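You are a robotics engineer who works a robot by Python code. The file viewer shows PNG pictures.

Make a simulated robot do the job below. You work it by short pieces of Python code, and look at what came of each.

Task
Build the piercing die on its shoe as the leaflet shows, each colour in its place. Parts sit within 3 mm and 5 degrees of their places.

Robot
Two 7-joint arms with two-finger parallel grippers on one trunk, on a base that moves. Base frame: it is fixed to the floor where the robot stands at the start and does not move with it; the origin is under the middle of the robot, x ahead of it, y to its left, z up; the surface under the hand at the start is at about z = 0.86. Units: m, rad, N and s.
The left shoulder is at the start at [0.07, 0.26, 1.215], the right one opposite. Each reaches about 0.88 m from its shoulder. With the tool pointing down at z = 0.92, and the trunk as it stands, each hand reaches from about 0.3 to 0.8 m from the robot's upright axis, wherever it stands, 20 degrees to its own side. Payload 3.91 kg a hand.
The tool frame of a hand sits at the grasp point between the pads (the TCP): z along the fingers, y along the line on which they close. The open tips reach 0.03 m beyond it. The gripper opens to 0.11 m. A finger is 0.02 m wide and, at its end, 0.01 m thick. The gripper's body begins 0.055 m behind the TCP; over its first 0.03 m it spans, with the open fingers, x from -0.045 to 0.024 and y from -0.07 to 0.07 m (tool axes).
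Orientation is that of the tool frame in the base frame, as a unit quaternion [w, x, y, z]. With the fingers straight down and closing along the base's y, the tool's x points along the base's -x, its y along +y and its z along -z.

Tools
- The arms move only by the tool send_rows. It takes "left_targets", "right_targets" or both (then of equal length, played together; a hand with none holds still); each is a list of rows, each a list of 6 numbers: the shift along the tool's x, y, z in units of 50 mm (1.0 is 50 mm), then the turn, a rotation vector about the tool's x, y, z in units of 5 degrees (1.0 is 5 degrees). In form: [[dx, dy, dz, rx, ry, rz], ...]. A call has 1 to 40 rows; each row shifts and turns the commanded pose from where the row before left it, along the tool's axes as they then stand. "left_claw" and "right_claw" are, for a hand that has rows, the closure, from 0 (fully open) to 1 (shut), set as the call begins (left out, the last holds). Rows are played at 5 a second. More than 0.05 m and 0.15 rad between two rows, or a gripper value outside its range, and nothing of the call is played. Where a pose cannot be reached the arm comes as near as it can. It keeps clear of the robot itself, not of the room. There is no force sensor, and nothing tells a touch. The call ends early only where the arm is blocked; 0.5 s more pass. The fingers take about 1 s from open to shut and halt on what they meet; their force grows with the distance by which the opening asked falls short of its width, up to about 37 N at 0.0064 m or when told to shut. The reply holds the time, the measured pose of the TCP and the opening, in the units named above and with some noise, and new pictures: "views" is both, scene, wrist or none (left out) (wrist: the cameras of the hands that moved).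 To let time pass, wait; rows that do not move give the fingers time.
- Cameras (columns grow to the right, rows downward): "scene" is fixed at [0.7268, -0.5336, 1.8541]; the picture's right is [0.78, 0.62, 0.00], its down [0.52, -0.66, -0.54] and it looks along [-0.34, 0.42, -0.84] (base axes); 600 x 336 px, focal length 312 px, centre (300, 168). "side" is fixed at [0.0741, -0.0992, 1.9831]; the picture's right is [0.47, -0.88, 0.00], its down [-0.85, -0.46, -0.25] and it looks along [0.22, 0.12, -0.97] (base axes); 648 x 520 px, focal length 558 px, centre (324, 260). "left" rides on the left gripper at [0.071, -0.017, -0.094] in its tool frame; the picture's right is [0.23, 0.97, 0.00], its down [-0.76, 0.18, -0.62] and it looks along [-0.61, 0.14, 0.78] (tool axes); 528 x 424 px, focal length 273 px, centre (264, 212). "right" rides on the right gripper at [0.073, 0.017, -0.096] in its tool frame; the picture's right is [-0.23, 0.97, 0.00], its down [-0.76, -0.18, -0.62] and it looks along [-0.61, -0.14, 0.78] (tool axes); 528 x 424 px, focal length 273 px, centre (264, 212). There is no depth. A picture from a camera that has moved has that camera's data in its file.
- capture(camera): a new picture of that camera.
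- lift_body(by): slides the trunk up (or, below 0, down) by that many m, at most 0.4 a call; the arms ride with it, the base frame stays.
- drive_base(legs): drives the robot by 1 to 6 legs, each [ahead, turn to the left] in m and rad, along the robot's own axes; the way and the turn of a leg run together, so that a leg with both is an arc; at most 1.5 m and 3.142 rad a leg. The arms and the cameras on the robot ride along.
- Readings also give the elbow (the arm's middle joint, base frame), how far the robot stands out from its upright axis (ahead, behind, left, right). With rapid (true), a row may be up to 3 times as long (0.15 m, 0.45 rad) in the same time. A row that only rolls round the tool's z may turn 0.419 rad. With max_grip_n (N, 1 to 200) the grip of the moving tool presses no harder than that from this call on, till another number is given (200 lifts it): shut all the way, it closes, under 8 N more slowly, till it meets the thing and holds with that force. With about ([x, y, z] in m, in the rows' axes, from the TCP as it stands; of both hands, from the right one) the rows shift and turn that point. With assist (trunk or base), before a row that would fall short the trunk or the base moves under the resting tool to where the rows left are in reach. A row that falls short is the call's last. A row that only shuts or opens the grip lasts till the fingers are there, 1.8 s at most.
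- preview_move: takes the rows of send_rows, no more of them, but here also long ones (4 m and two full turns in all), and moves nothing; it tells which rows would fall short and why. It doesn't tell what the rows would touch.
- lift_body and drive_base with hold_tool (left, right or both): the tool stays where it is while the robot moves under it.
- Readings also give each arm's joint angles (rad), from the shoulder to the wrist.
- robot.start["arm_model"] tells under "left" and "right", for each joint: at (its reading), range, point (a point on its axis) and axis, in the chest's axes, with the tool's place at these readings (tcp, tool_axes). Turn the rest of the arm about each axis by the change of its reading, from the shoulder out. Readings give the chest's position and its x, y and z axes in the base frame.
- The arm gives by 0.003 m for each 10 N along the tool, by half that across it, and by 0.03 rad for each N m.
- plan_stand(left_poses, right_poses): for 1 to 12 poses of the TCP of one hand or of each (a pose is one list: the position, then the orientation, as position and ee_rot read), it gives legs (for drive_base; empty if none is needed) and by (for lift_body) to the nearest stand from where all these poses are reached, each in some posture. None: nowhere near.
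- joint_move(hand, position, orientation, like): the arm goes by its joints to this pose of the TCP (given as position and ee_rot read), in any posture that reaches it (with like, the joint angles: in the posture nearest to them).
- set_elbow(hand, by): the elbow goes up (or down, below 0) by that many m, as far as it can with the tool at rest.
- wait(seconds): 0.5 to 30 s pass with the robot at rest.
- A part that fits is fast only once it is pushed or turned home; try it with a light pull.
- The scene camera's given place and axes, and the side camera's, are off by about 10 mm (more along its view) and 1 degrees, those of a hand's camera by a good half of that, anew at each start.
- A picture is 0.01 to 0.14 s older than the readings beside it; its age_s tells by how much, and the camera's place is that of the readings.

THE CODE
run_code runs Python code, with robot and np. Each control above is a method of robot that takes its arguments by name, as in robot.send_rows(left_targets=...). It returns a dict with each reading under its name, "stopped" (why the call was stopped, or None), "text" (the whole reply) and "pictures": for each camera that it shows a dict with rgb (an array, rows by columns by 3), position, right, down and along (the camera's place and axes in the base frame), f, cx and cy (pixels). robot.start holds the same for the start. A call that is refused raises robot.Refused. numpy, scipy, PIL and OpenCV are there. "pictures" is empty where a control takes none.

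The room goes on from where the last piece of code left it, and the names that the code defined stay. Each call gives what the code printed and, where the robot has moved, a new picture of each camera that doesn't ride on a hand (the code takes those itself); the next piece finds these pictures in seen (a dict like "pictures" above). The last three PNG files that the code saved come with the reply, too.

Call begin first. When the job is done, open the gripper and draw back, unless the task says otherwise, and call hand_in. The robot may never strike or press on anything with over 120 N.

Request:
begin()

```text
The code runs in /workdir/runs/start0.
time: 0.0
left_position: [0.5207, 0.3306, 1.1376]
left_ee_rot: [0.0, 0.0, 1.0, 0.001]
left_finger_gap: 0.11
left_joint angles: [2.258, 0.665, -2.066, 1.717, -1.459, 0.513, 2.519]
left_elbow: [0.3226, 0.472, 1.4018]
right_position: [0.364, -0.1302, 1.2234]
right_ee_rot: [0.0, 0.0, 1.0, 0.0]
right_finger_gap: 0.1102
right_joint angles: [2.323, 0.394, -1.491, 2.15, -1.459, 0.778, -2.882]
right_elbow: [0.3315, -0.3789, 1.4654]
trunk travel left (down, up): [-0.725, 0.215]
robot x, y, heading: [0.0021, -0.0009, -0.001]
stands out: [0.574, 0.284, 0.553, 0.438]
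chest position: [0.0008, -0.0, 1.2148]
chest axes: [[1.0, 0.0, -0.0002], [0.0, 1.0, -0.0001], [0.0002, 0.0001, 1.0]]
at 0 s; pictures: scene, side
```

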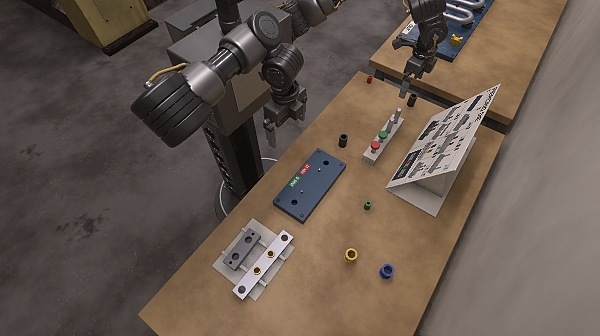

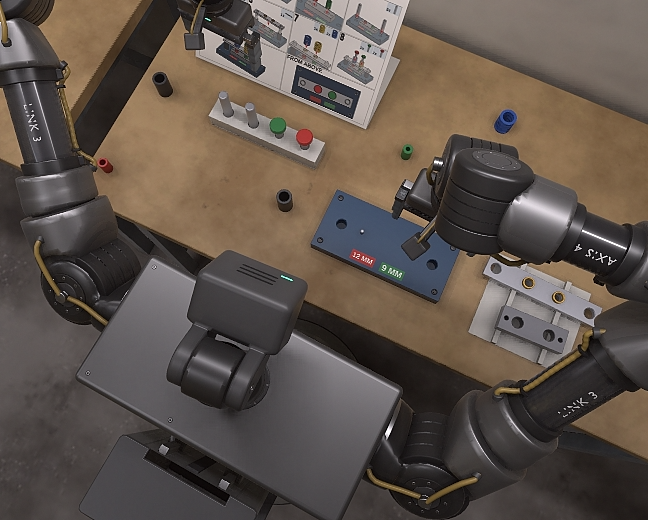

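```python
import numpy as np, cv2
from PIL import Image
print(robot.start.keys())
print(robot.start['text'])
print(robot.start['arm_model'])
for c in ['left','right']:
    r=robot.capture(camera=c)
    p=r['pictures'][c]
    print({k:v for k,v in p.items() if k!='rgb'})
    Image.fromarray(p['rgb']).resize((1056,848),Image.LANCZOS).save(f'{c}.png')
p=robot.start['pictures']['side']
Image.fromarray(p['rgb']).resize((1296,1040),Image.LANCZOS).save('side.png')
```

```text
dict_keys(['stopped', 'text', 'time', 'left_position', 'left_ee_rot', 'left_finger_gap', 'left_joint angles', 'left_elbow', 'right_position', 'right_ee_rot', 'right_finger_gap', 'right_joint angles', 'right_elbow', 'trunk travel left (down, up)', 'robot x, y, heading', 'stands out', 'chest position', 'chest axes', 'pictures', 'arm_model'])
time: 0.0
left_position: [0.5207, 0.3306, 1.1376]
left_ee_rot: [0.0, 0.0, 1.0, 0.001]
left_finger_gap: 0.11
left_joint angles: [2.258, 0.665, -2.066, 1.717, -1.459, 0.513, 2.519]
left_elbow: [0.3226, 0.472, 1.4018]
right_position: [0.364, -0.1302, 1.2234]
right_ee_rot: [0.0, 0.0, 1.0, 0.0]
right_finger_gap: 0.1102
right_joint angles: [2.323, 0.394, -1.491, 2.15, -1.459, 0.778, -2.882]
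right_elbow: [0.3315, -0.3789, 1.4654]
trunk travel left (down, up): [-0.725, 0.215]
robot x, y, heading: [0.0021, -0.0009, -0.001]
stands out: [0.574, 0.284, 0.553, 0.438]
chest position: [0.0008, -0.0, 1.2148]
chest axes: [[1.0, 0.0, -0.0002], [0.0, 1.0, -0.0001], [0.0002, 0.0001, 1.0]]
{'left': {'at': [2.25863, 0.66427, -2.06682, 1.71758, -1.45997, 0.51278, 2.51781], 'range': [[-1.15192, 2.96706], [-0.40143, 2.56563], [-2.56563, 2.56563], [0.03491, 2.51327], [-1.46608, 1.46608], [-2.00713, 2.00713], [-3.00197, 3.00197]], 'point': [[0.0698, 0.1877, 0.0001], [0.0698, 0.2601, 0.0001], [0.1388, 0.33, 0.0569], [0.3223, 0.4719, 0.1886], [0.4892, 0.3078, 0.1815], [0.5201, 0.33, 0.1139], [0.5201, 0.33, 0.0589]], 'axis': [[0.0, -1.0, -0.0001], [-0.635, -0.0001, 0.7725], [-0.6082, -0.6165, -0.5], [0.3317, 0.3748, -0.8657], [-0.7071, -0.5086, -0.4912], [-0.5839, 0.8118, -0.0001], [-0.0006, -0.0003, 1.0]], 'slides': [False, False, False, False, False, False, False], 'tcp': [0.5202, 0.3301, -0.0761], 'tool_axes': [[-1.0, 0.0002, -0.0006], [0.0002, 1.0, 0.0003], [0.0006, 0.0003, -1.0]]}, 'right': {'at': [2.32268, 0.39392, -1.49138, 2.15025, -1.45997, 0.77911, -2.88136], 'range': [[-1.15192, 2.96706], [-0.40143, 2.56563], [-2.56563, 2.56563], [0.03491, 2.51327], [-1.46608, 1.46608], [-2.00713, 2.00713], [-3.00197, 3.00197]], 'point': [[0.0698, -0.1879, 0.0001], [0.0698, -0.2602, 0.0001], [0.1464, -0.3038, 0.0717], [0.332, -0.3769, 0.2487], [0.3113, -0.1437, 0.2523], [0.3639, -0.1297, 0.1972], [0.3639, -0.1297, 0.1422]], 'axis': [[0.0, -1.0, -0.0001], [0.6832, 0.0001, -0.7303], [0.6744, -0.3838, 0.6308], [-0.7033, -0.0734, 0.7071], [0.6875, 0.1829, 0.7027], [-0.2576, 0.9663, 0.0006], [0.0001, 0.0006, -1.0]], 'slides': [False, False, False, False, False, False, False], 'tcp': [0.3639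, -0.1296, 0.0072], 'tool_axes': [[-1.0, -0.0002, -0.0001], [-0.0002, 1.0, 0.0006], [0.0001, 0.0006, -1.0]]}}
{'position': array([0.4497, 0.3132, 1.2311]), 'right': array([-2.277e-01,  9.737e-01,  4.000e-04]), 'down': array([0.7614, 0.1777, 0.6235]), 'along': array([ 0.607 ,  0.1423, -0.7818]), 'f': 273.0, 'cx': 264.0, 'cy': 212.0, 'age_s': 0.13}
{'position': array([ 0.2925, -0.1126,  1.3172]), 'right': array([0.2264, 0.974 , 0.001 ]), 'down': array([ 0.7617, -0.1776,  0.623 ]), 'along': array([ 0.607 , -0.1403, -0.7822]), 'f': 273.0, 'cx': 264.0, 'cy': 212.0, 'age_s': 0.133}
at 0 s; pictures: left.png, right.png, side.png
```

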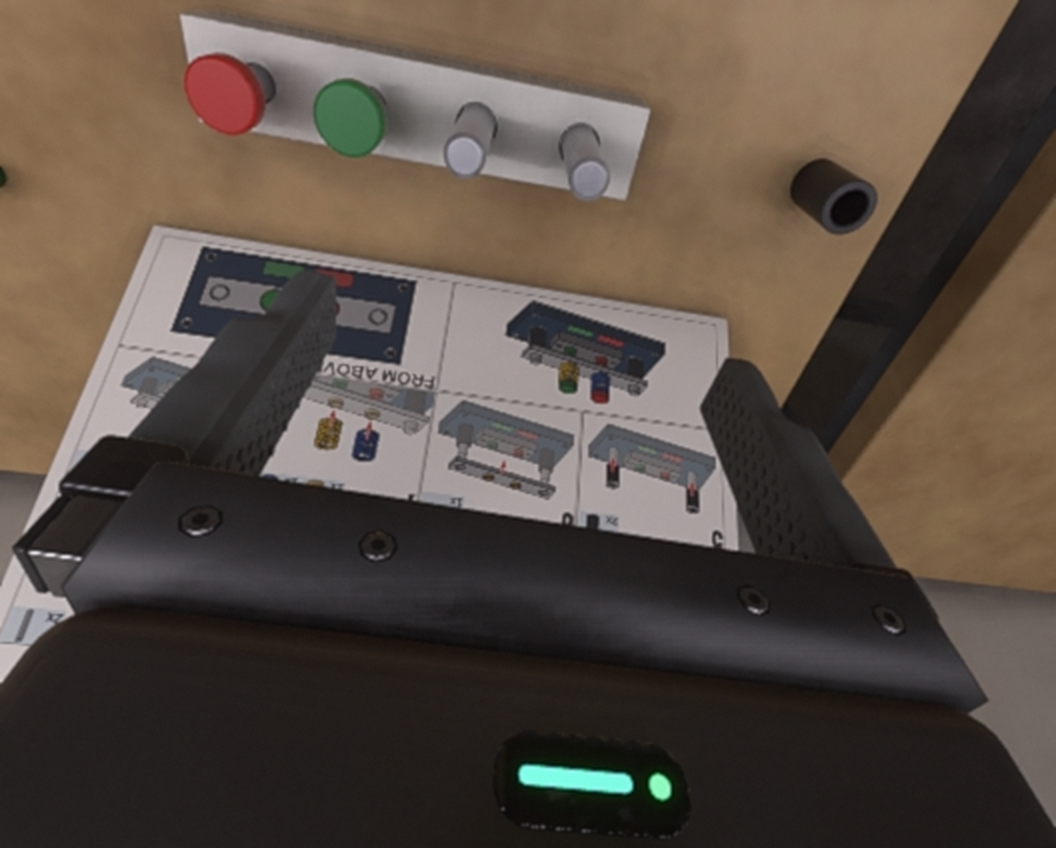

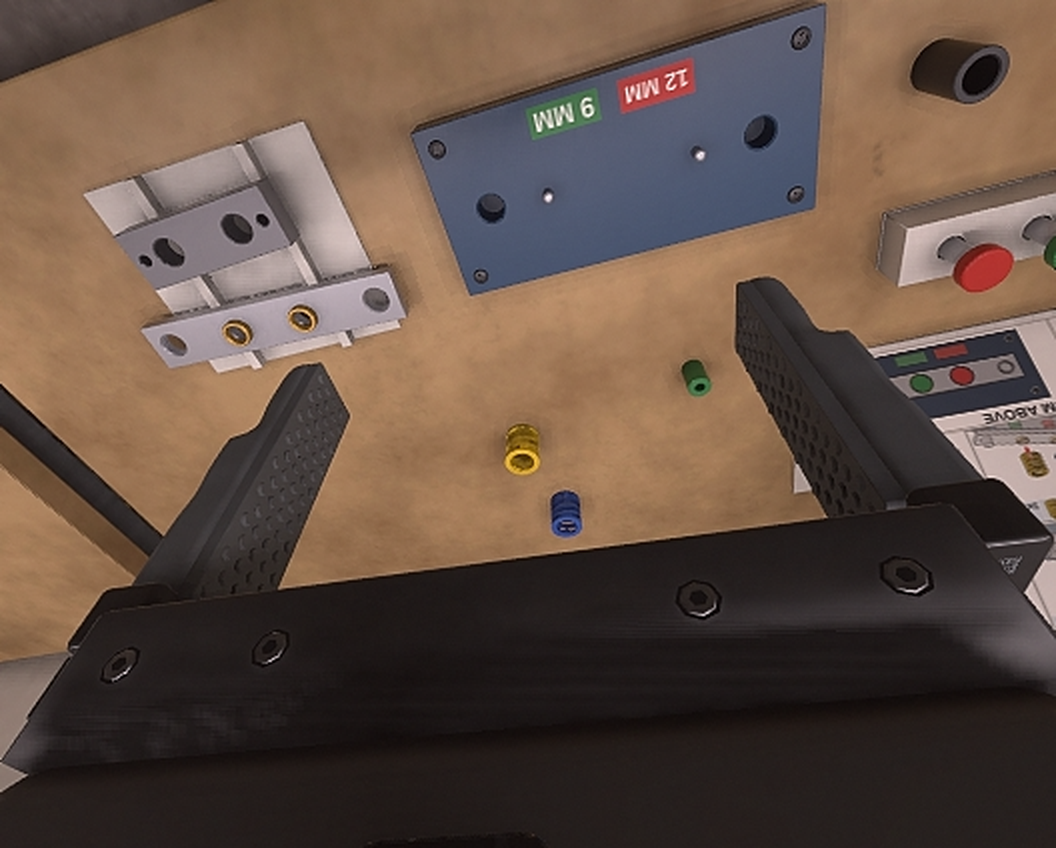

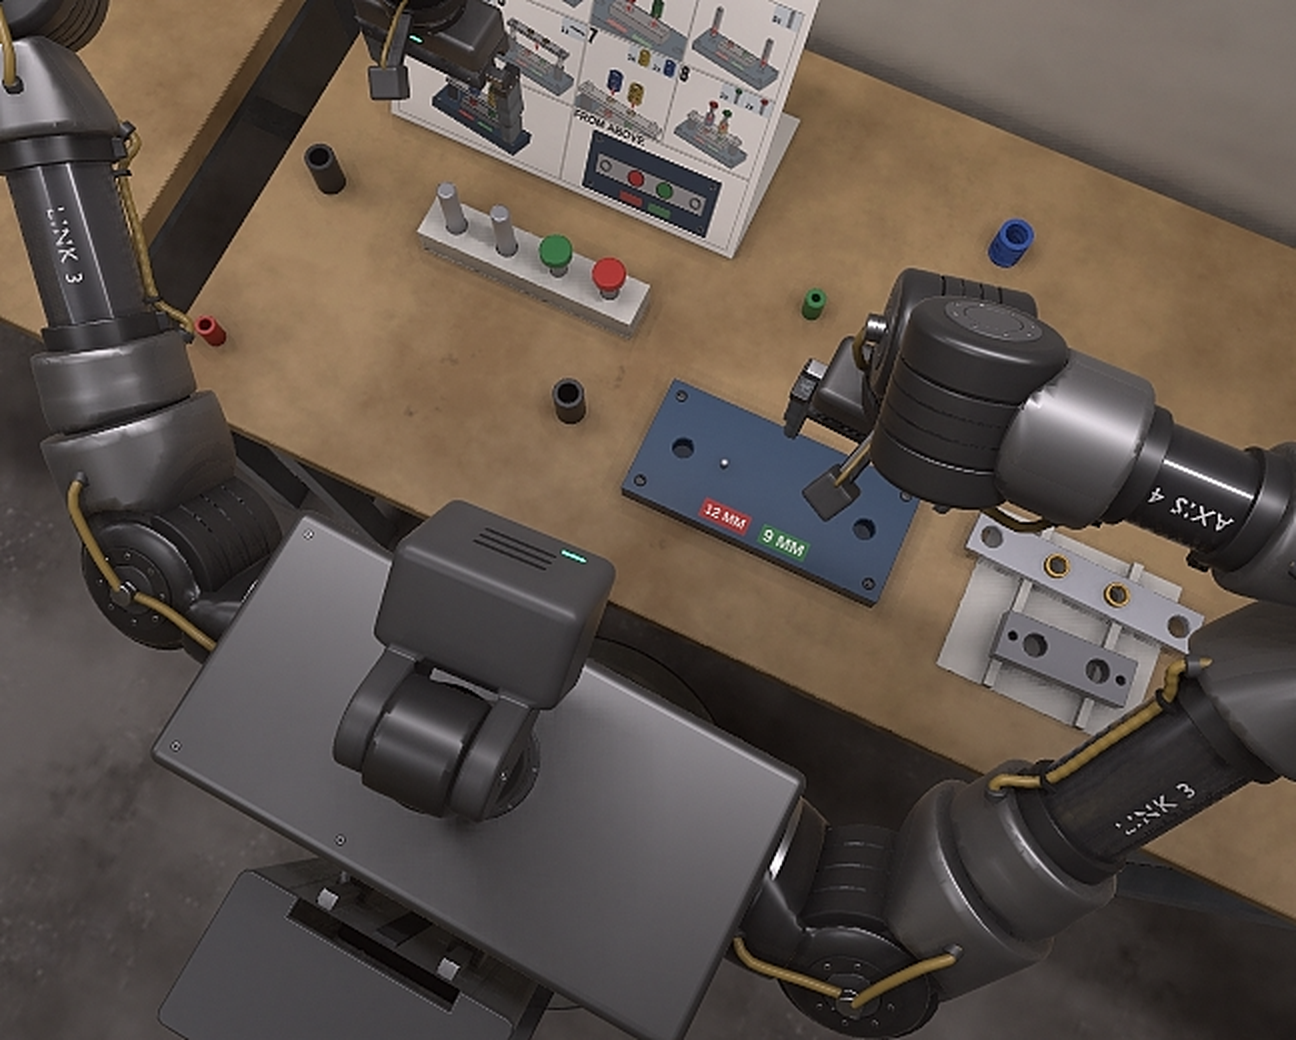

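```python
import time
from scipy.spatial.transform import Rotation as Rot
np.set_printoptions(precision=4,suppress=True,linewidth=150)
def q2R(q): return Rot.from_quat([q[1],q[2],q[3],q[0]]).as_matrix()
def R2q(R):
    q=Rot.from_matrix(R).as_quat(); return [q[3],q[0],q[1],q[2]]
def ray(p,u,v):
    d=np.array(p['along'])+np.array(p['right'])*(u-p['cx'])/p['f']+np.array(p['down'])*(v-p['cy'])/p['f']
    return np.array(p['position']),d
def onz(p,u,v,z):
    o,d=ray(p,u,v); return o+d*(z-o[2])/d[2]
def proj(p,X):
    d=np.array(X)-p['position']; w=d@p['along']
    return np.array([p['cx']+p['f']*(d@p['right'])/w,p['cy']+p['f']*(d@p['down'])/w]).T
S=robot.start['pictures']['side']; C=robot.start['pictures']['scene']
for n,(u,v,z) in dict(leafL=(392,112,.87),leafR=(733,257,.87),red=(208,325,.885),blk1=(319,155,.90),blk2=(568,393,.90),green=(815,297,.885),blue=(1016,234,.90),shoeL=(683,447,.88),shoeR=(864,528,.88),post1=(447,191,.94),post2=(500,214,.94),pg=(556,250,.94),pr=(609,273,.94),die1=(1035,643,.89),die2=(1098,671,.89),str1=(992,536,.89),str2=(1178,626,.89)).items():
    print(n,onz(S,u/2,v/2,z))
def tri(rays):
    A=np.zeros((3,3));b=np.zeros(3)
    for o,d in rays:
        d=d/np.linalg.norm(d);M=np.eye(3)-np.outer(d,d);A+=M;b+=M@o
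    X=np.linalg.solve(A,b)
    return X,[np.linalg.norm(np.cross(X-o,d/np.linalg.norm(d))) for o,d in rays]
print(tri([ray(S,733/2,257/2),ray(C,386,187)]))
print(tri([ray(S,609/2,273/2),ray(C,375,145)]))
print(onz(C,351,254,.9))
Image.fromarray(C['rgb'][40:336,180:520]).resize((1360,1184),Image.LANCZOS).save('scene.png')
```

```text
leafL [0.6132 0.5192 0.87  ]
leafR [0.6345 0.0947 0.87  ]
red [0.2927 0.5486 0.885 ]
blk1 [0.5151 0.545  0.9   ]
blk2 [0.4015 0.1695 0.9   ]
green [ 0.6264 -0.0068  0.885 ]
blue [ 0.7868 -0.166   0.9   ]
shoeL [0.4117 0.0401 0.88  ]
shoeR [ 0.4219 -0.1628  0.88  ]
post1 [0.526  0.3805 0.94  ]
post2 [0.5289 0.3183 0.94  ]
pg [0.5204 0.2468 0.94  ]
pr [0.5234 0.1863 0.94  ]
die1 [ 0.3925 -0.3605  0.89  ]
die2 [ 0.3962 -0.4256  0.89  ]
str1 [ 0.472  -0.2795  0.89  ]
str2 [ 0.4747 -0.4783  0.89  ]
(array([0.6279, 0.0908, 0.8784]), [np.float64(0.003127846718828373), np.float64(0.003127846718828716)])
(array([0.5164, 0.1796, 0.9457]), [np.float64(0.0061466246654095546), np.float64(0.006146624665409633)])
[ 0.6635 -0.2007  0.9   ]
at 0 s; pictures: scene.png
```

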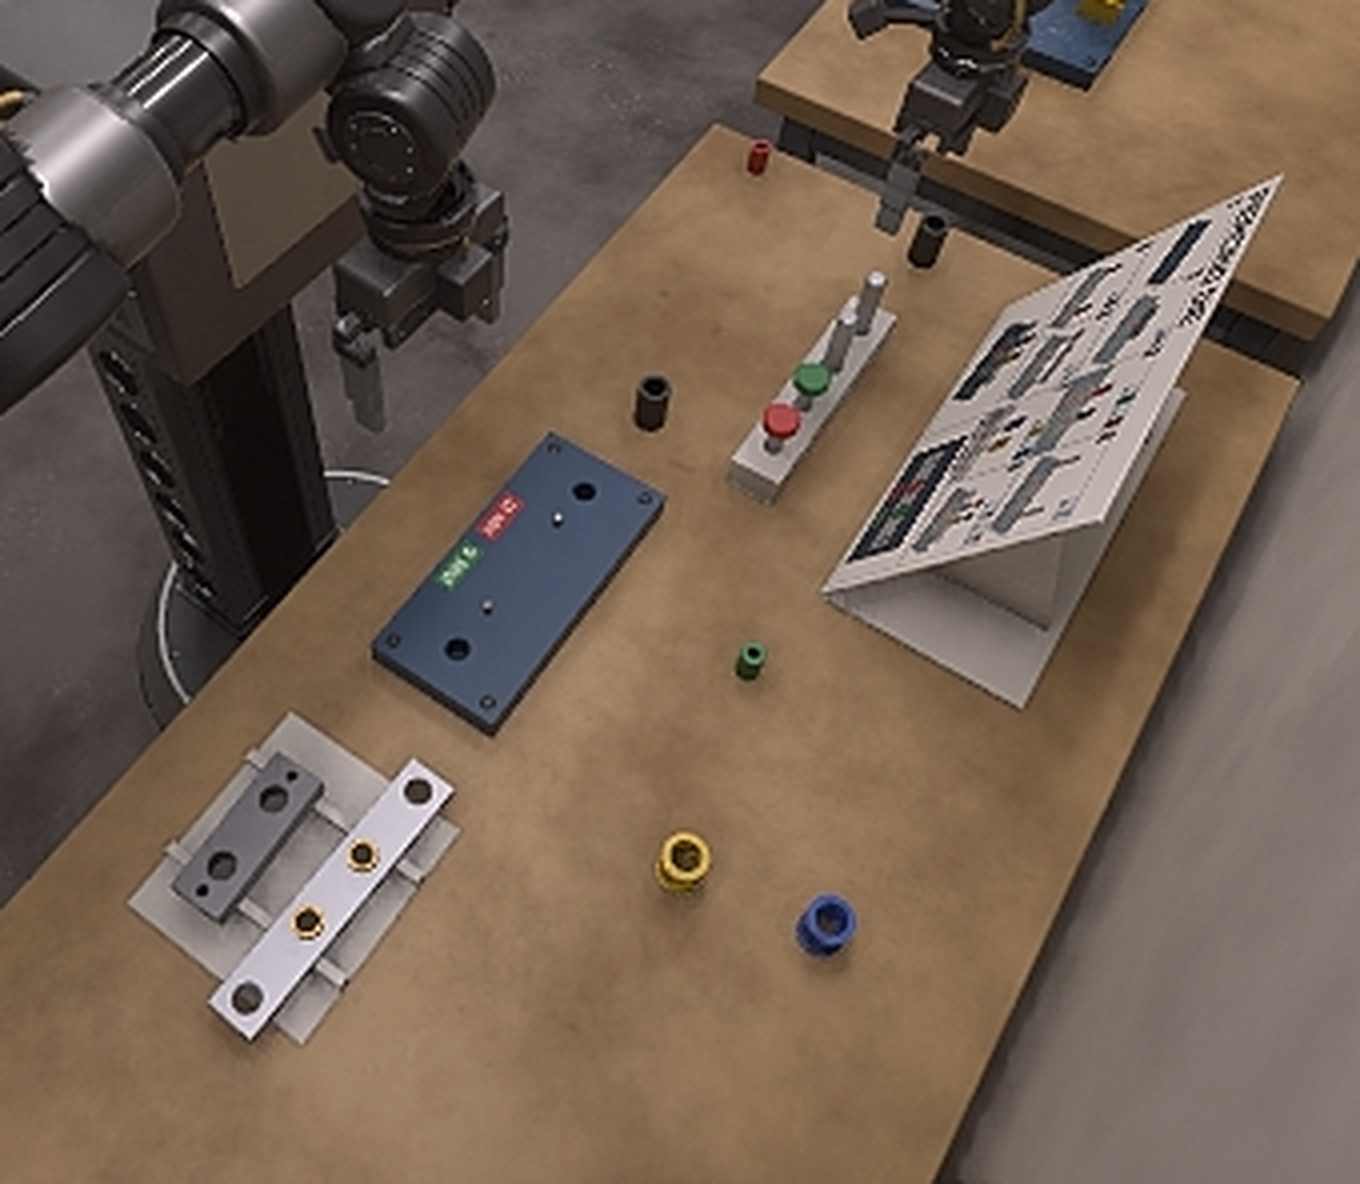

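```python
ST={'r':robot.start}
R0=np.array([[-1,0,0],[0,1,0],[0,0,-1.]])
def Rz(d): return Rot.from_euler('z',d,degrees=True).as_matrix()
def Ry(d): return Rot.from_euler('y',d,degrees=True).as_matrix()
def Rx(d): return Rot.from_euler('x',d,degrees=True).as_matrix()
def RT(yaw=0,tilt=0,roll=0):  # tilt>0: fingers point forward
    return Rz(yaw)@Ry(-tilt)@Rx(roll)@R0
def upd(r):
    ST['r']=r
    if r.get('stopped'): print('STOPPED:',r['stopped'])
    return r
def pose(h,r=None):
    r=r or ST['r']; return np.array(r[h+'_position']),q2R(r[h+'_ee_rot'])
CMD={h:pose(h) for h in ['left','right']}
def mkrows(p0,Ra,p1,Rb,step=0.04,rstep=7.0,n=None):
    rv=Rot.from_matrix(Ra.T@Rb).as_rotvec()
    if n is None: n=max(1,int(np.ceil(np.linalg.norm(p1-p0)/step-1e-6)),int(np.ceil(np.degrees(np.linalg.norm(rv))/rstep-1e-6)))
    rows=[];R=Ra
    for i in range(n):
        d=R.T@((p1-p0)/n)
        rows.append(list(map(float,list(d/0.05)+list(np.degrees(rv/n)/5))))
        R=R@Rot.from_rotvec(rv/n).as_matrix()
    return rows
def show(h):
    p,R=pose(h); e=Rot.from_matrix(R@CMD[h][1].T).as_rotvec()
    print(h,'pos',p,'err mm',np.round((p-CMD[h][0])*1000,1),'rot err deg',np.round(np.degrees(e),2),'gap',ST['r'][h+'_finger_gap'],'t',ST['r']['time'])
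def go(h,p=None,R=None,claw=None,step=0.04,rstep=7.0,hold=0,quiet=False,**kw):
    p0,Ra=CMD[h]
    p=p0 if p is None else np.array(p,float); R=Ra if R is None else R
    rows=mkrows(p0,Ra,p,R,step,rstep)+[[0.]*6]*hold
    while rows:
        a={h+'_targets':rows[:40]}; rows=rows[40:]
        if claw is not None: a[h+'_claw']=claw
        r=upd(robot.send_rows(**a,**kw))
        if r.get('stopped'):
            print(r['text']); CMD[h]=pose(h); return r
    CMD[h]=(p,R)
    if not quiet: show(h)
    return r
def prev(h,p,R):
    p0,Ra=CMD[h]
    r=robot.preview_move(**{h+'_targets':mkrows(p0,Ra,np.array(p,float),R)})
    print(r['text']); return r
PICS={}
def cap(c,name=None,save=None,scale=2,rot=True):
    r=upd(robot.capture(camera=c)); p=dict(r['pictures'][c])
    if c in('left','right'): p['tp'],p['tR']=pose(c); p['gap']=r[c+'_finger_gap']
    p['cam']=c
    if name: PICS[name]=p
    if save:
        im=Image.fromarray(p['rgb']); im=im.resize((im.width*scale,im.height*scale),Image.LANCZOS)
        if rot and c in('left','right'): im=im.rotate(180)
        im.save(save)
    return p
prev('left',[0.53,0.31,1.15],RT(0,36))
r=go('left',[0.53,0.31,1.15],RT(0,36))
print(r['text'])
p=cap('left','leaf1','a.png',3)
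```

```text
every row is in reach
left pos [0.5303 0.3085 1.1511] err mm [ 0.3 -1.5  1.1] rot err deg [-0.04 -0.    0.11] gap 0.11 t 1.9
time: 1.9
left_position: [0.5303, 0.3085, 1.1511]
left_ee_rot: [0.309, -0.001, 0.951, 0.0]
left_finger_gap: 0.11
left_joint angles: [2.358, 0.82, -2.058, 2.22, -1.208, -0.133, 2.923]
left_elbow: [0.2767, 0.5175, 1.3976]
right_position: [0.3642, -0.1301, 1.2233]
right_ee_rot: [0.0, 0.0, 1.0, 0.0]
right_finger_gap: 0.1102
right_joint angles: [2.321, 0.394, -1.492, 2.15, -1.459, 0.778, -2.882]
right_elbow: [0.3315, -0.3789, 1.4654]
left joints allow a turn about the tool's z of: [5.934, 0.0]
trunk travel left (down, up): [-0.725, 0.215]
robot x, y, heading: [0.0021, -0.0009, -0.001]
stands out: [0.556, 0.284, 0.595, 0.438]
chest position: [0.0008, -0.0, 1.2151]
chest axes: [[1.0, 0.0, -0.0001], [0.0, 1.0, -0.0001], [0.0001, 0.0001, 1.0]]
Traceback (most recent call last):
  File "code3", line 59, in <module>
    p=cap('left','leaf1','a.png',3)
  File "code3", line 48, in cap
    if c in('left','right'): p['tp'],p['tR']=pose(c); p['gap']=r[c+'_finger_gap']
                                             ~~~~^^^
  File "code3", line 14, in pose
    r=r or ST['r']; return np.array(r[h+'_position']),q2R(r[h+'_ee_rot'])
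                                    ~^^^^^^^^^^^^^^^
KeyError: 'left_position'
at 2 s; pictures: scene, side
```

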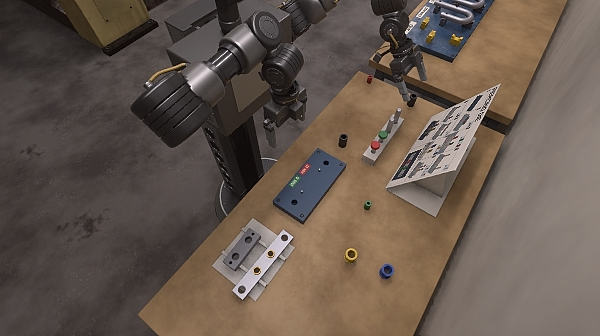

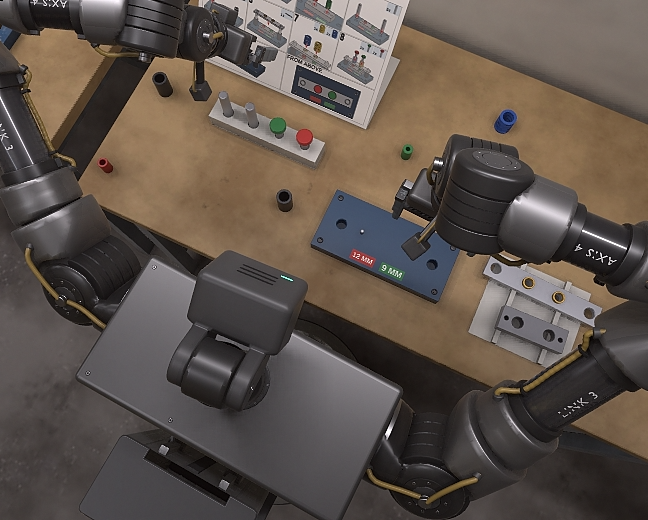

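```python
ST['r']=r
CAMT={}
def cap(c,name=None,save=None,scale=2,rot=True):
    r=robot.capture(camera=c); p=dict(r['pictures'][c])
    if c in('left','right'): p['tp'],p['tR']=pose(c); p['gap']=ST['r'][c+'_finger_gap']
    p['cam']=c
    if name: PICS[name]=p
    if save:
        im=Image.fromarray(p['rgb']); im=im.resize((im.width*scale,im.height*scale),Image.LANCZOS)
        if rot and c in('left','right'): im=im.rotate(180)
        im.save(save)
    return p
rr=robot.capture(camera='left'); print(rr.keys(), rr['text'])
p=cap('left','leaf1','a.png',3)
```

```text
dict_keys(['stopped', 'text', 'taken', 'pictures']) taken
at 2 s; pictures: a.png
```

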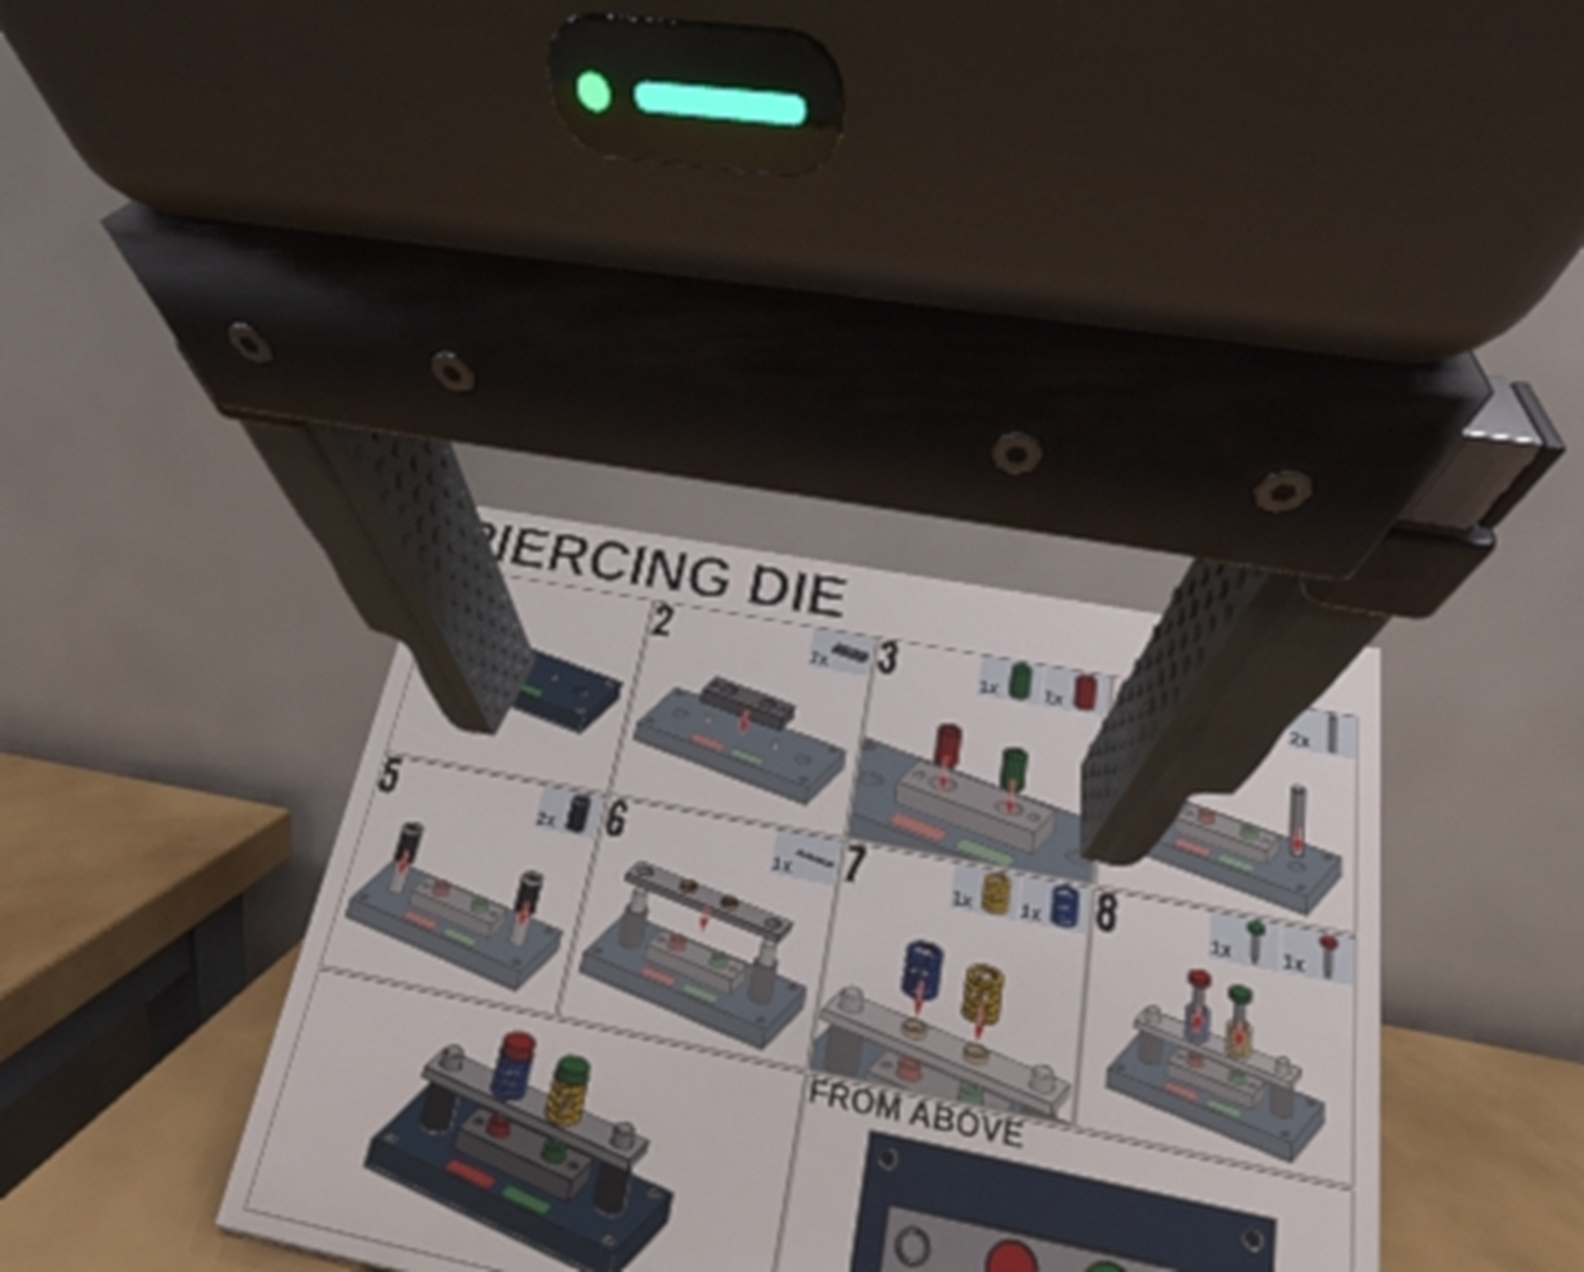

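```python
def pr(p,u,v,s=3): # coords in a saved (rotated, scaled) wrist picture -> raw pixel
    return 528-u/s, 424-v/s
pl=PICS['leaf1']
print(tri([ray(pl,*pr(pl,1380,648)),ray(C,180+1103/4,40+520/4)]))
print(tri([ray(pl,*pr(pl,217,1222)),ray(S,392/2,112/2)]))
go('left',[0.63,0.36,1.20],RT(0,36))
p=cap('left','leaf2'); Image.fromarray(p['rgb'][:260]).resize((1584,780),Image.LANCZOS).rotate(180).save('a.png')
go('left',[0.63,0.24,1.19],RT(0,36))
p=cap('left','leaf3'); Image.fromarray(p['rgb'][:260]).resize((1584,780),Image.LANCZOS).rotate(180).save('b.png')
go('left',[0.57,0.28,1.07],RT(0,32))
p=cap('left','leaf4'); Image.fromarray(p['rgb'][:260]).resize((1584,780),Image.LANCZOS).rotate(180).save('c.png')
```

```text
(array([0.7768, 0.1053, 1.1184]), [np.float64(0.001446388637659547), np.float64(0.0014463886376595181)])
(array([0.6606, 0.5653, 0.7791]), [np.float64(0.005482097596732014), np.float64(0.005482097596731875)])
left pos [0.6324 0.3592 1.2021] err mm [ 2.4 -0.8  2.1] rot err deg [-0.04  0.11  0.11] gap 0.11 t 3.2
left pos [0.6288 0.2407 1.1914] err mm [-1.2  0.7  1.4] rot err deg [-0.04 -0.    0.11] gap 0.11 t 5.3
left pos [0.5684 0.2826 1.0697] err mm [-1.6  2.6 -0.3] rot err deg [-0.06 -0.41  0.22] gap 0.11 t 6.5
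at 7 s; pictures: scene, side, a.png, b.png, c.png
```

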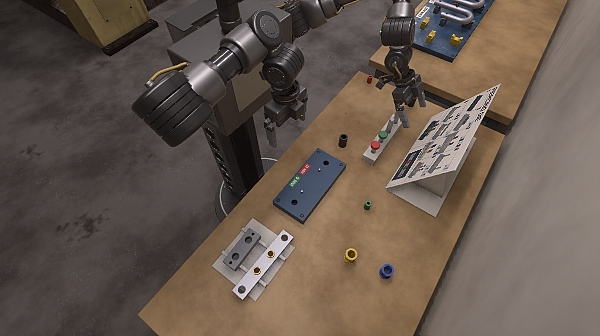

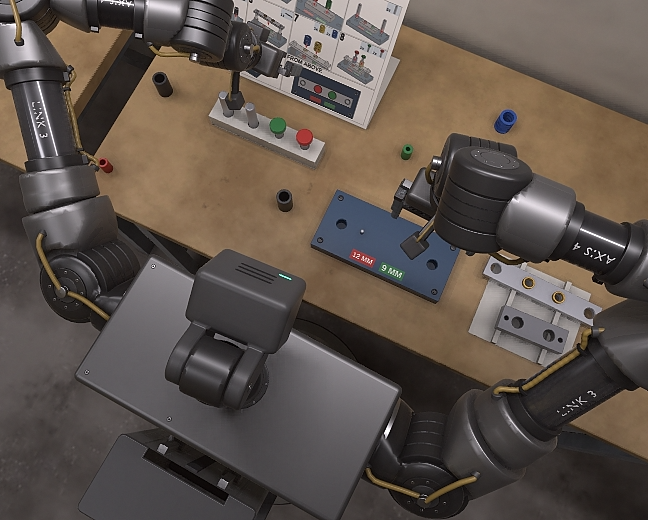

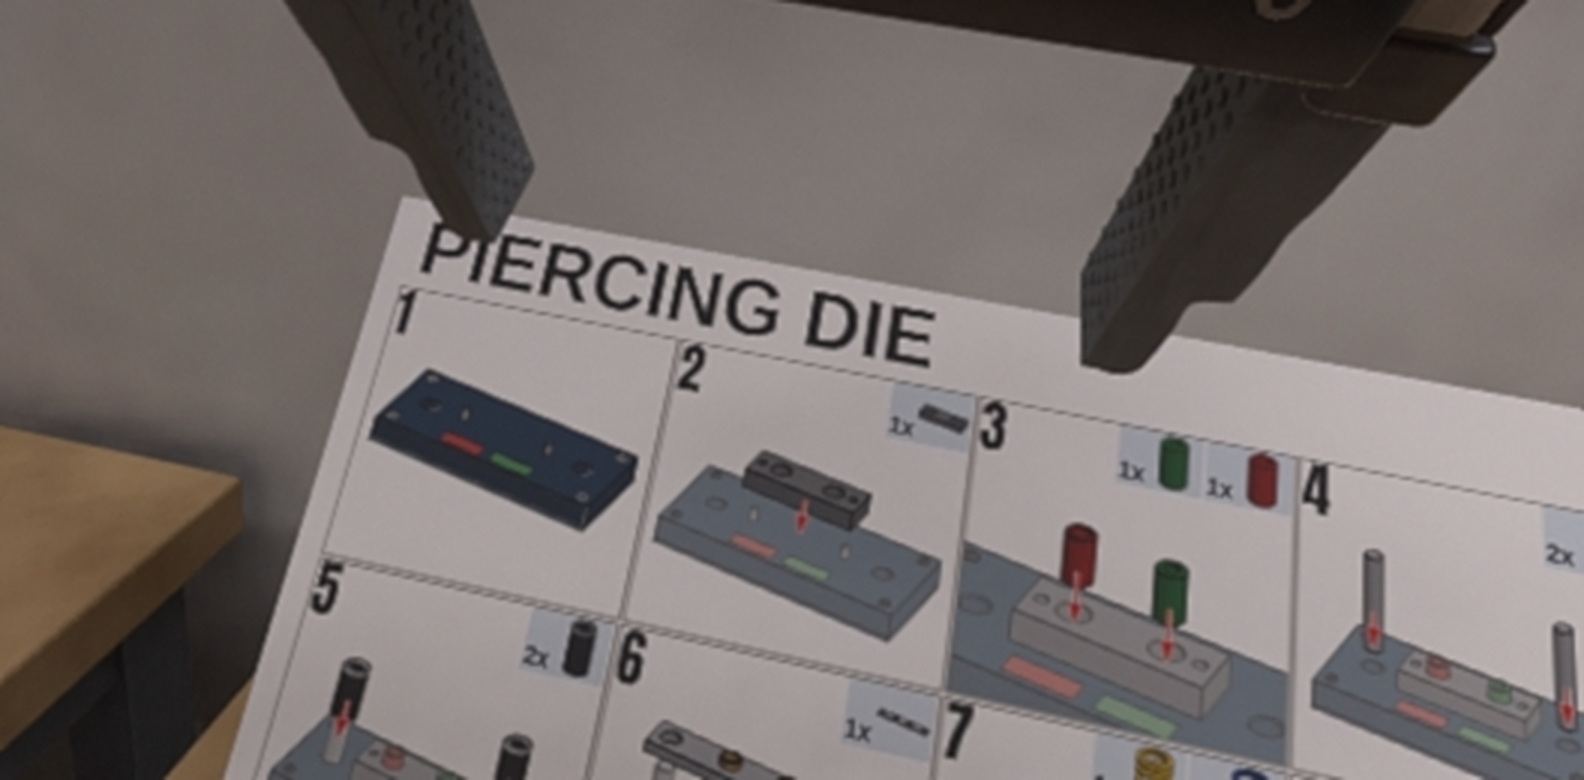

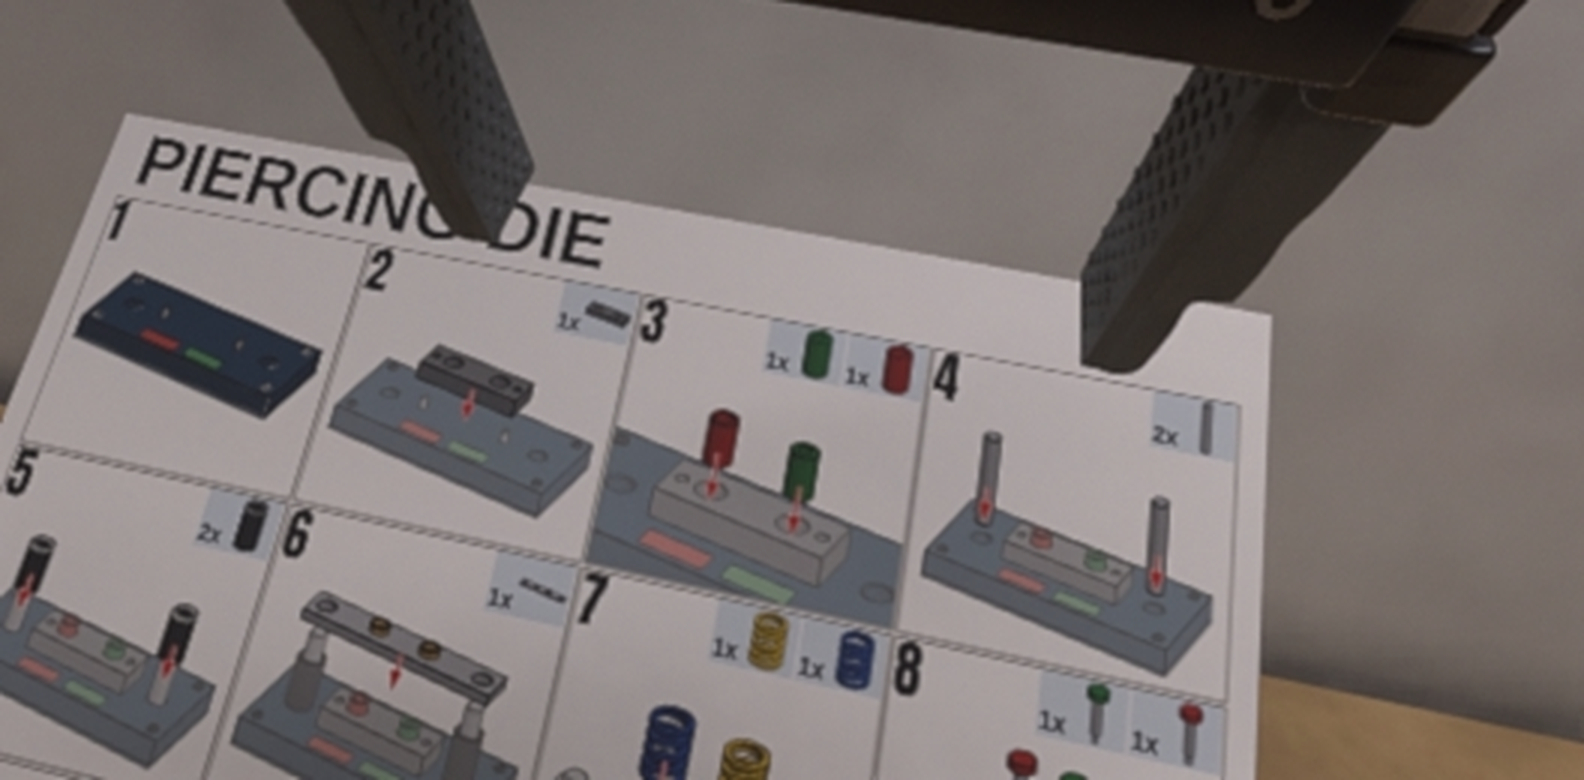

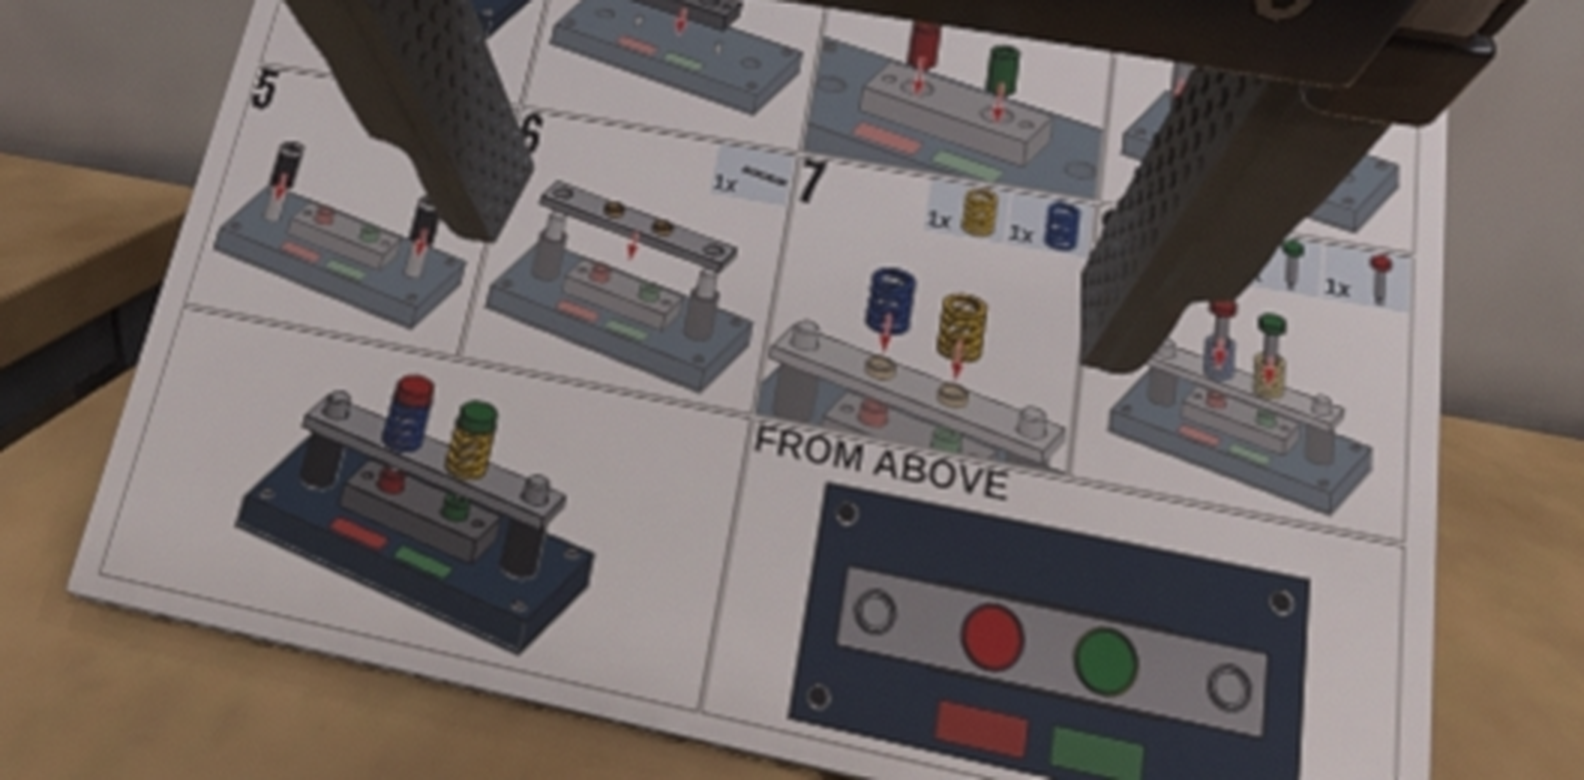

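```python
go('left',[0.48,0.36,1.15],RT(0,0))
prev('right',[0.417,-0.061,1.04],RT(0,0))
r=go('right',[0.417,-0.061,1.04],RT(0,0),hold=2)
print(r['text'])
p=cap('right','R0','a.png',3)
```

```text
left pos [0.4788 0.3582 1.1494] err mm [-1.2 -1.8 -0.6] rot err deg [-0.34  0.    0.  ] gap 0.11 t 8.2
every row is in reach
right pos [ 0.4198 -0.0602  1.0383] err mm [ 2.8  0.8 -1.7] rot err deg [0. 0. 0.] gap 0.1102 t 10.2
time: 10.2
left_position: [0.4789, 0.3577, 1.1496]
left_ee_rot: [0.0, 0.0, 1.0, -0.003]
left_finger_gap: 0.11
left_joint angles: [2.447, 0.742, -2.248, 1.89, -1.354, 0.569, 2.566]
left_elbow: [0.2737, 0.4971, 1.4318]
right_position: [0.4198, -0.0602, 1.0383]
right_ee_rot: [0.0, 0.0, 1.0, 0.0]
right_finger_gap: 0.1102
right_joint angles: [2.046, 0.152, -1.859, 2.061, -1.162, 0.316, -2.806]
right_elbow: [0.414, -0.2873, 1.3768]
right joints allow a turn about the tool's z of: [5.76, -0.175]
trunk travel left (down, up): [-0.725, 0.215]
robot x, y, heading: [0.0021, -0.0009, -0.001]
stands out: [0.531, 0.284, 0.58, 0.362]
chest position: [0.0006, 0.0008, 1.2148]
chest axes: [[1.0, 0.0, -0.0006], [0.0, 1.0, -0.0002], [0.0006, 0.0002, 1.0]]
at 10 s; pictures: scene, side, a.png
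```

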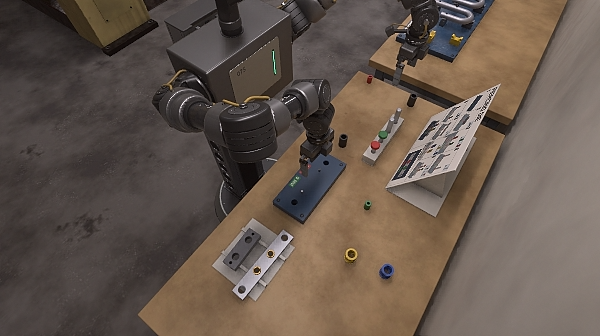

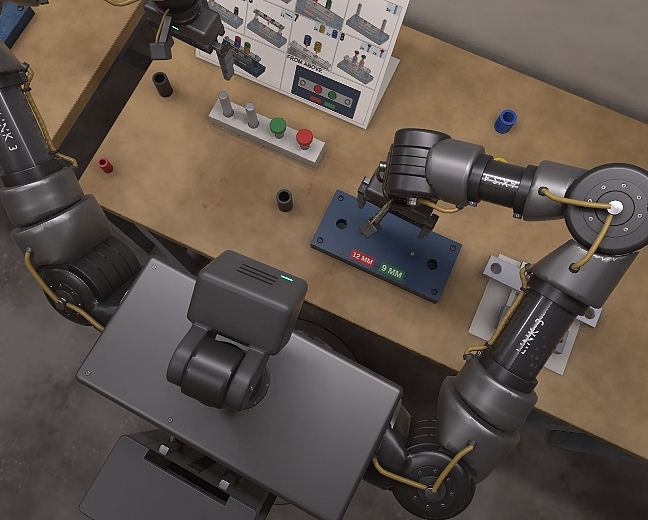

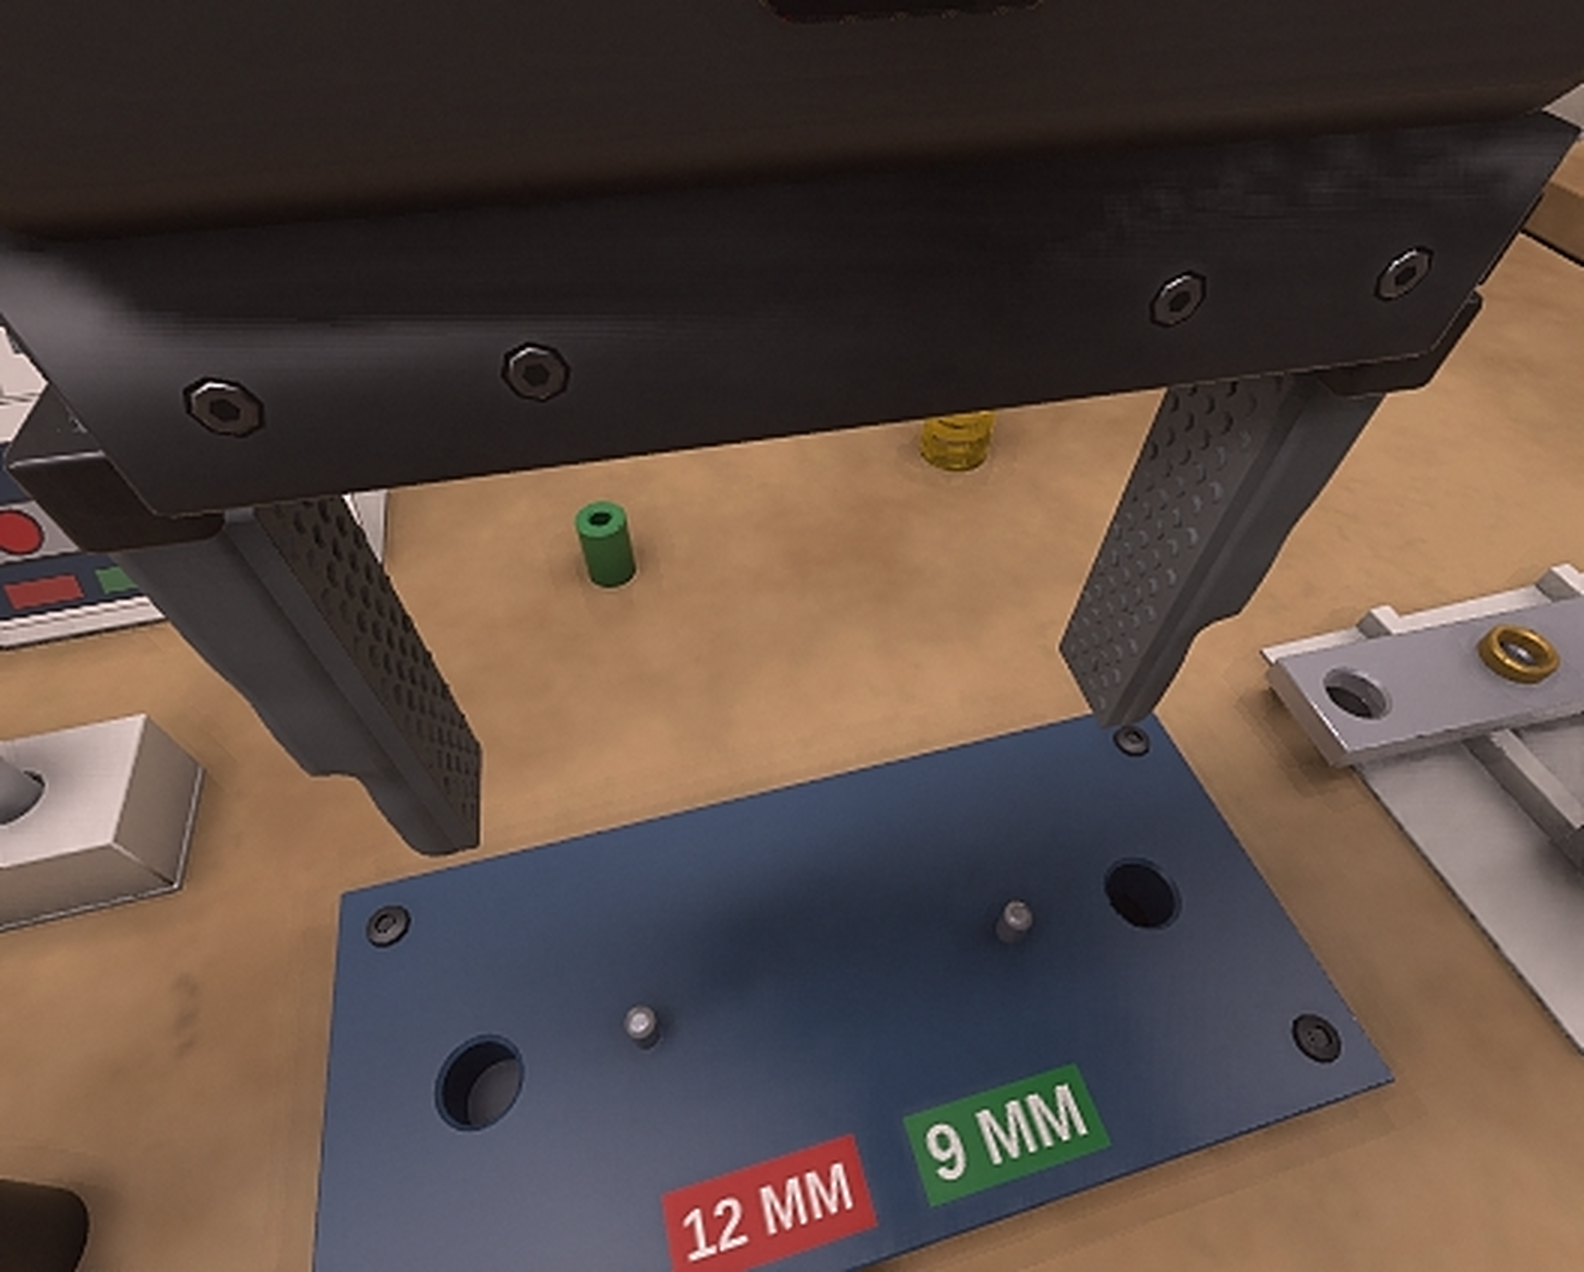

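```python
for i in range(4):
    r=upd(robot.wait(seconds=0.5)); p=cap('right')
    print(r['right_position'],r['right_ee_rot'],p['position'],p['along'],p['right'])
def view(h,name,pos,R,save=None,**kw):
    r=go(h,pos,R,hold=2,**kw)
    if r.get('stopped'): return None
    upd(robot.wait(seconds=0.5))
    return cap(h,name,save)
c0=np.array([0.417,-0.061])
view('right','R1',[0.40,-0.061,1.06],RT(0,0))
view('right','R2',[0.417,-0.061,1.06],RT(-45,0))
view('right','R3',[0.417,-0.02,1.08],RT(-90,0),'a.png')
print(ST['r']['right_joint angles'])
view('right','R4',[0.417,-0.05,1.06],RT(-135,0))
view('right','R5',[0.43,-0.061,1.06],RT(-180,0),'b.png')
print(ST['r']['right_joint angles'])
view('right','R6',[0.43,-0.07,1.06],RT(-225,0))
view('right','R7',[0.417,-0.10,1.08],RT(-270,0),'c.png')
print(ST['r']['text'])
```

```text
[0.4195, -0.0602, 1.0384] [0.0, 0.0, 1.0, 0.0] [ 0.3462 -0.0442  1.1337] [ 0.6068 -0.1418 -0.7821] [ 0.2269  0.9739 -0.0005]
[0.4194, -0.0603, 1.0385] [0.0, 0.0, 1.0, 0.0] [ 0.3461 -0.0443  1.1337] [ 0.6069 -0.1418 -0.7821] [ 0.227   0.9739 -0.0005]
[0.4194, -0.0603, 1.0385] [0.0, 0.0, 1.0, 0.0] [ 0.346  -0.0443  1.1338] [ 0.6069 -0.1418 -0.782 ] [ 0.227   0.9739 -0.0005]
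[0.4194, -0.0603, 1.0385] [0.0, 0.0, 1.0, 0.0] [ 0.346  -0.0443  1.1338] [ 0.6069 -0.1418 -0.782 ] [ 0.227   0.9739 -0.0005]
right pos [ 0.3992 -0.06    1.0597] err mm [-0.8  1.  -0.3] rot err deg [0. 0. 0.] gap 0.1102 t 13.3
right pos [ 0.4169 -0.0602  1.0575] err mm [-0.1  0.8 -2.5] rot err deg [-0.02  0.26  0.08] gap 0.1102 t 15.6
right pos [ 0.4165 -0.0171  1.0793] err mm [-0.5  2.9 -0.7] rot err deg [ 0.24 -0.08 -0.16] gap 0.1102 t 18.0
[2.103, 0.066, -1.78, 1.955, -1.203, 0.426, -1.229]
right pos [ 0.4178 -0.0512  1.0594] err mm [ 0.8 -1.2 -0.6] rot err deg [0.17 0.19 0.13] gap 0.1102 t 20.4
right pos [ 0.4296 -0.0602  1.059 ] err mm [-0.4  0.8 -1. ] rot err deg [-0.    0.11 -0.23] gap 0.1102 t 22.8
[2.042, 0.171, -1.796, 2.007, -1.243, 0.361, 0.276]
right pos [ 0.4312 -0.0709  1.058 ] err mm [ 1.2 -0.9 -2. ] rot err deg [-0.02  0.26 -0.18] gap 0.1102 t 25.2
right pos [ 0.4173 -0.0996  1.0793] err mm [ 0.3  0.4 -0.7] rot err deg [ 0.16 -0.16 -0.24] gap 0.1102 t 27.6
time: 28.1
left_position: [0.4779, 0.358, 1.1505]
left_ee_rot: [0.0, 0.0, 1.0, -0.003]
left_finger_gap: 0.11
left_joint angles: [2.445, 0.742, -2.248, 1.89, -1.354, 0.569, 2.567]
left_elbow: [0.2733, 0.4973, 1.4295]
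right_position: [0.4174, -0.0994, 1.0793]
right_ee_rot: [0.002, -0.706, 0.708, 0.0]
right_finger_gap: 0.1102
right_joint angles: [2.121, 0.274, -1.819, 2.128, -1.208, 0.396, 1.864]
right_elbow: [0.3917, -0.3327, 1.4031]
trunk travel left (down, up): [-0.725, 0.215]
robot x, y, heading: [0.0021, -0.0009, -0.001]
stands out: [0.53, 0.284, 0.58, 0.404]
chest position: [0.0005, -0.0001, 1.2157]
chest axes: [[1.0, 0.0, -0.0002], [0.0, 1.0, 0.0], [0.0002, 0.0, 1.0]]
at 28 s; pictures: scene, side, a.png, b.png, c.png
```

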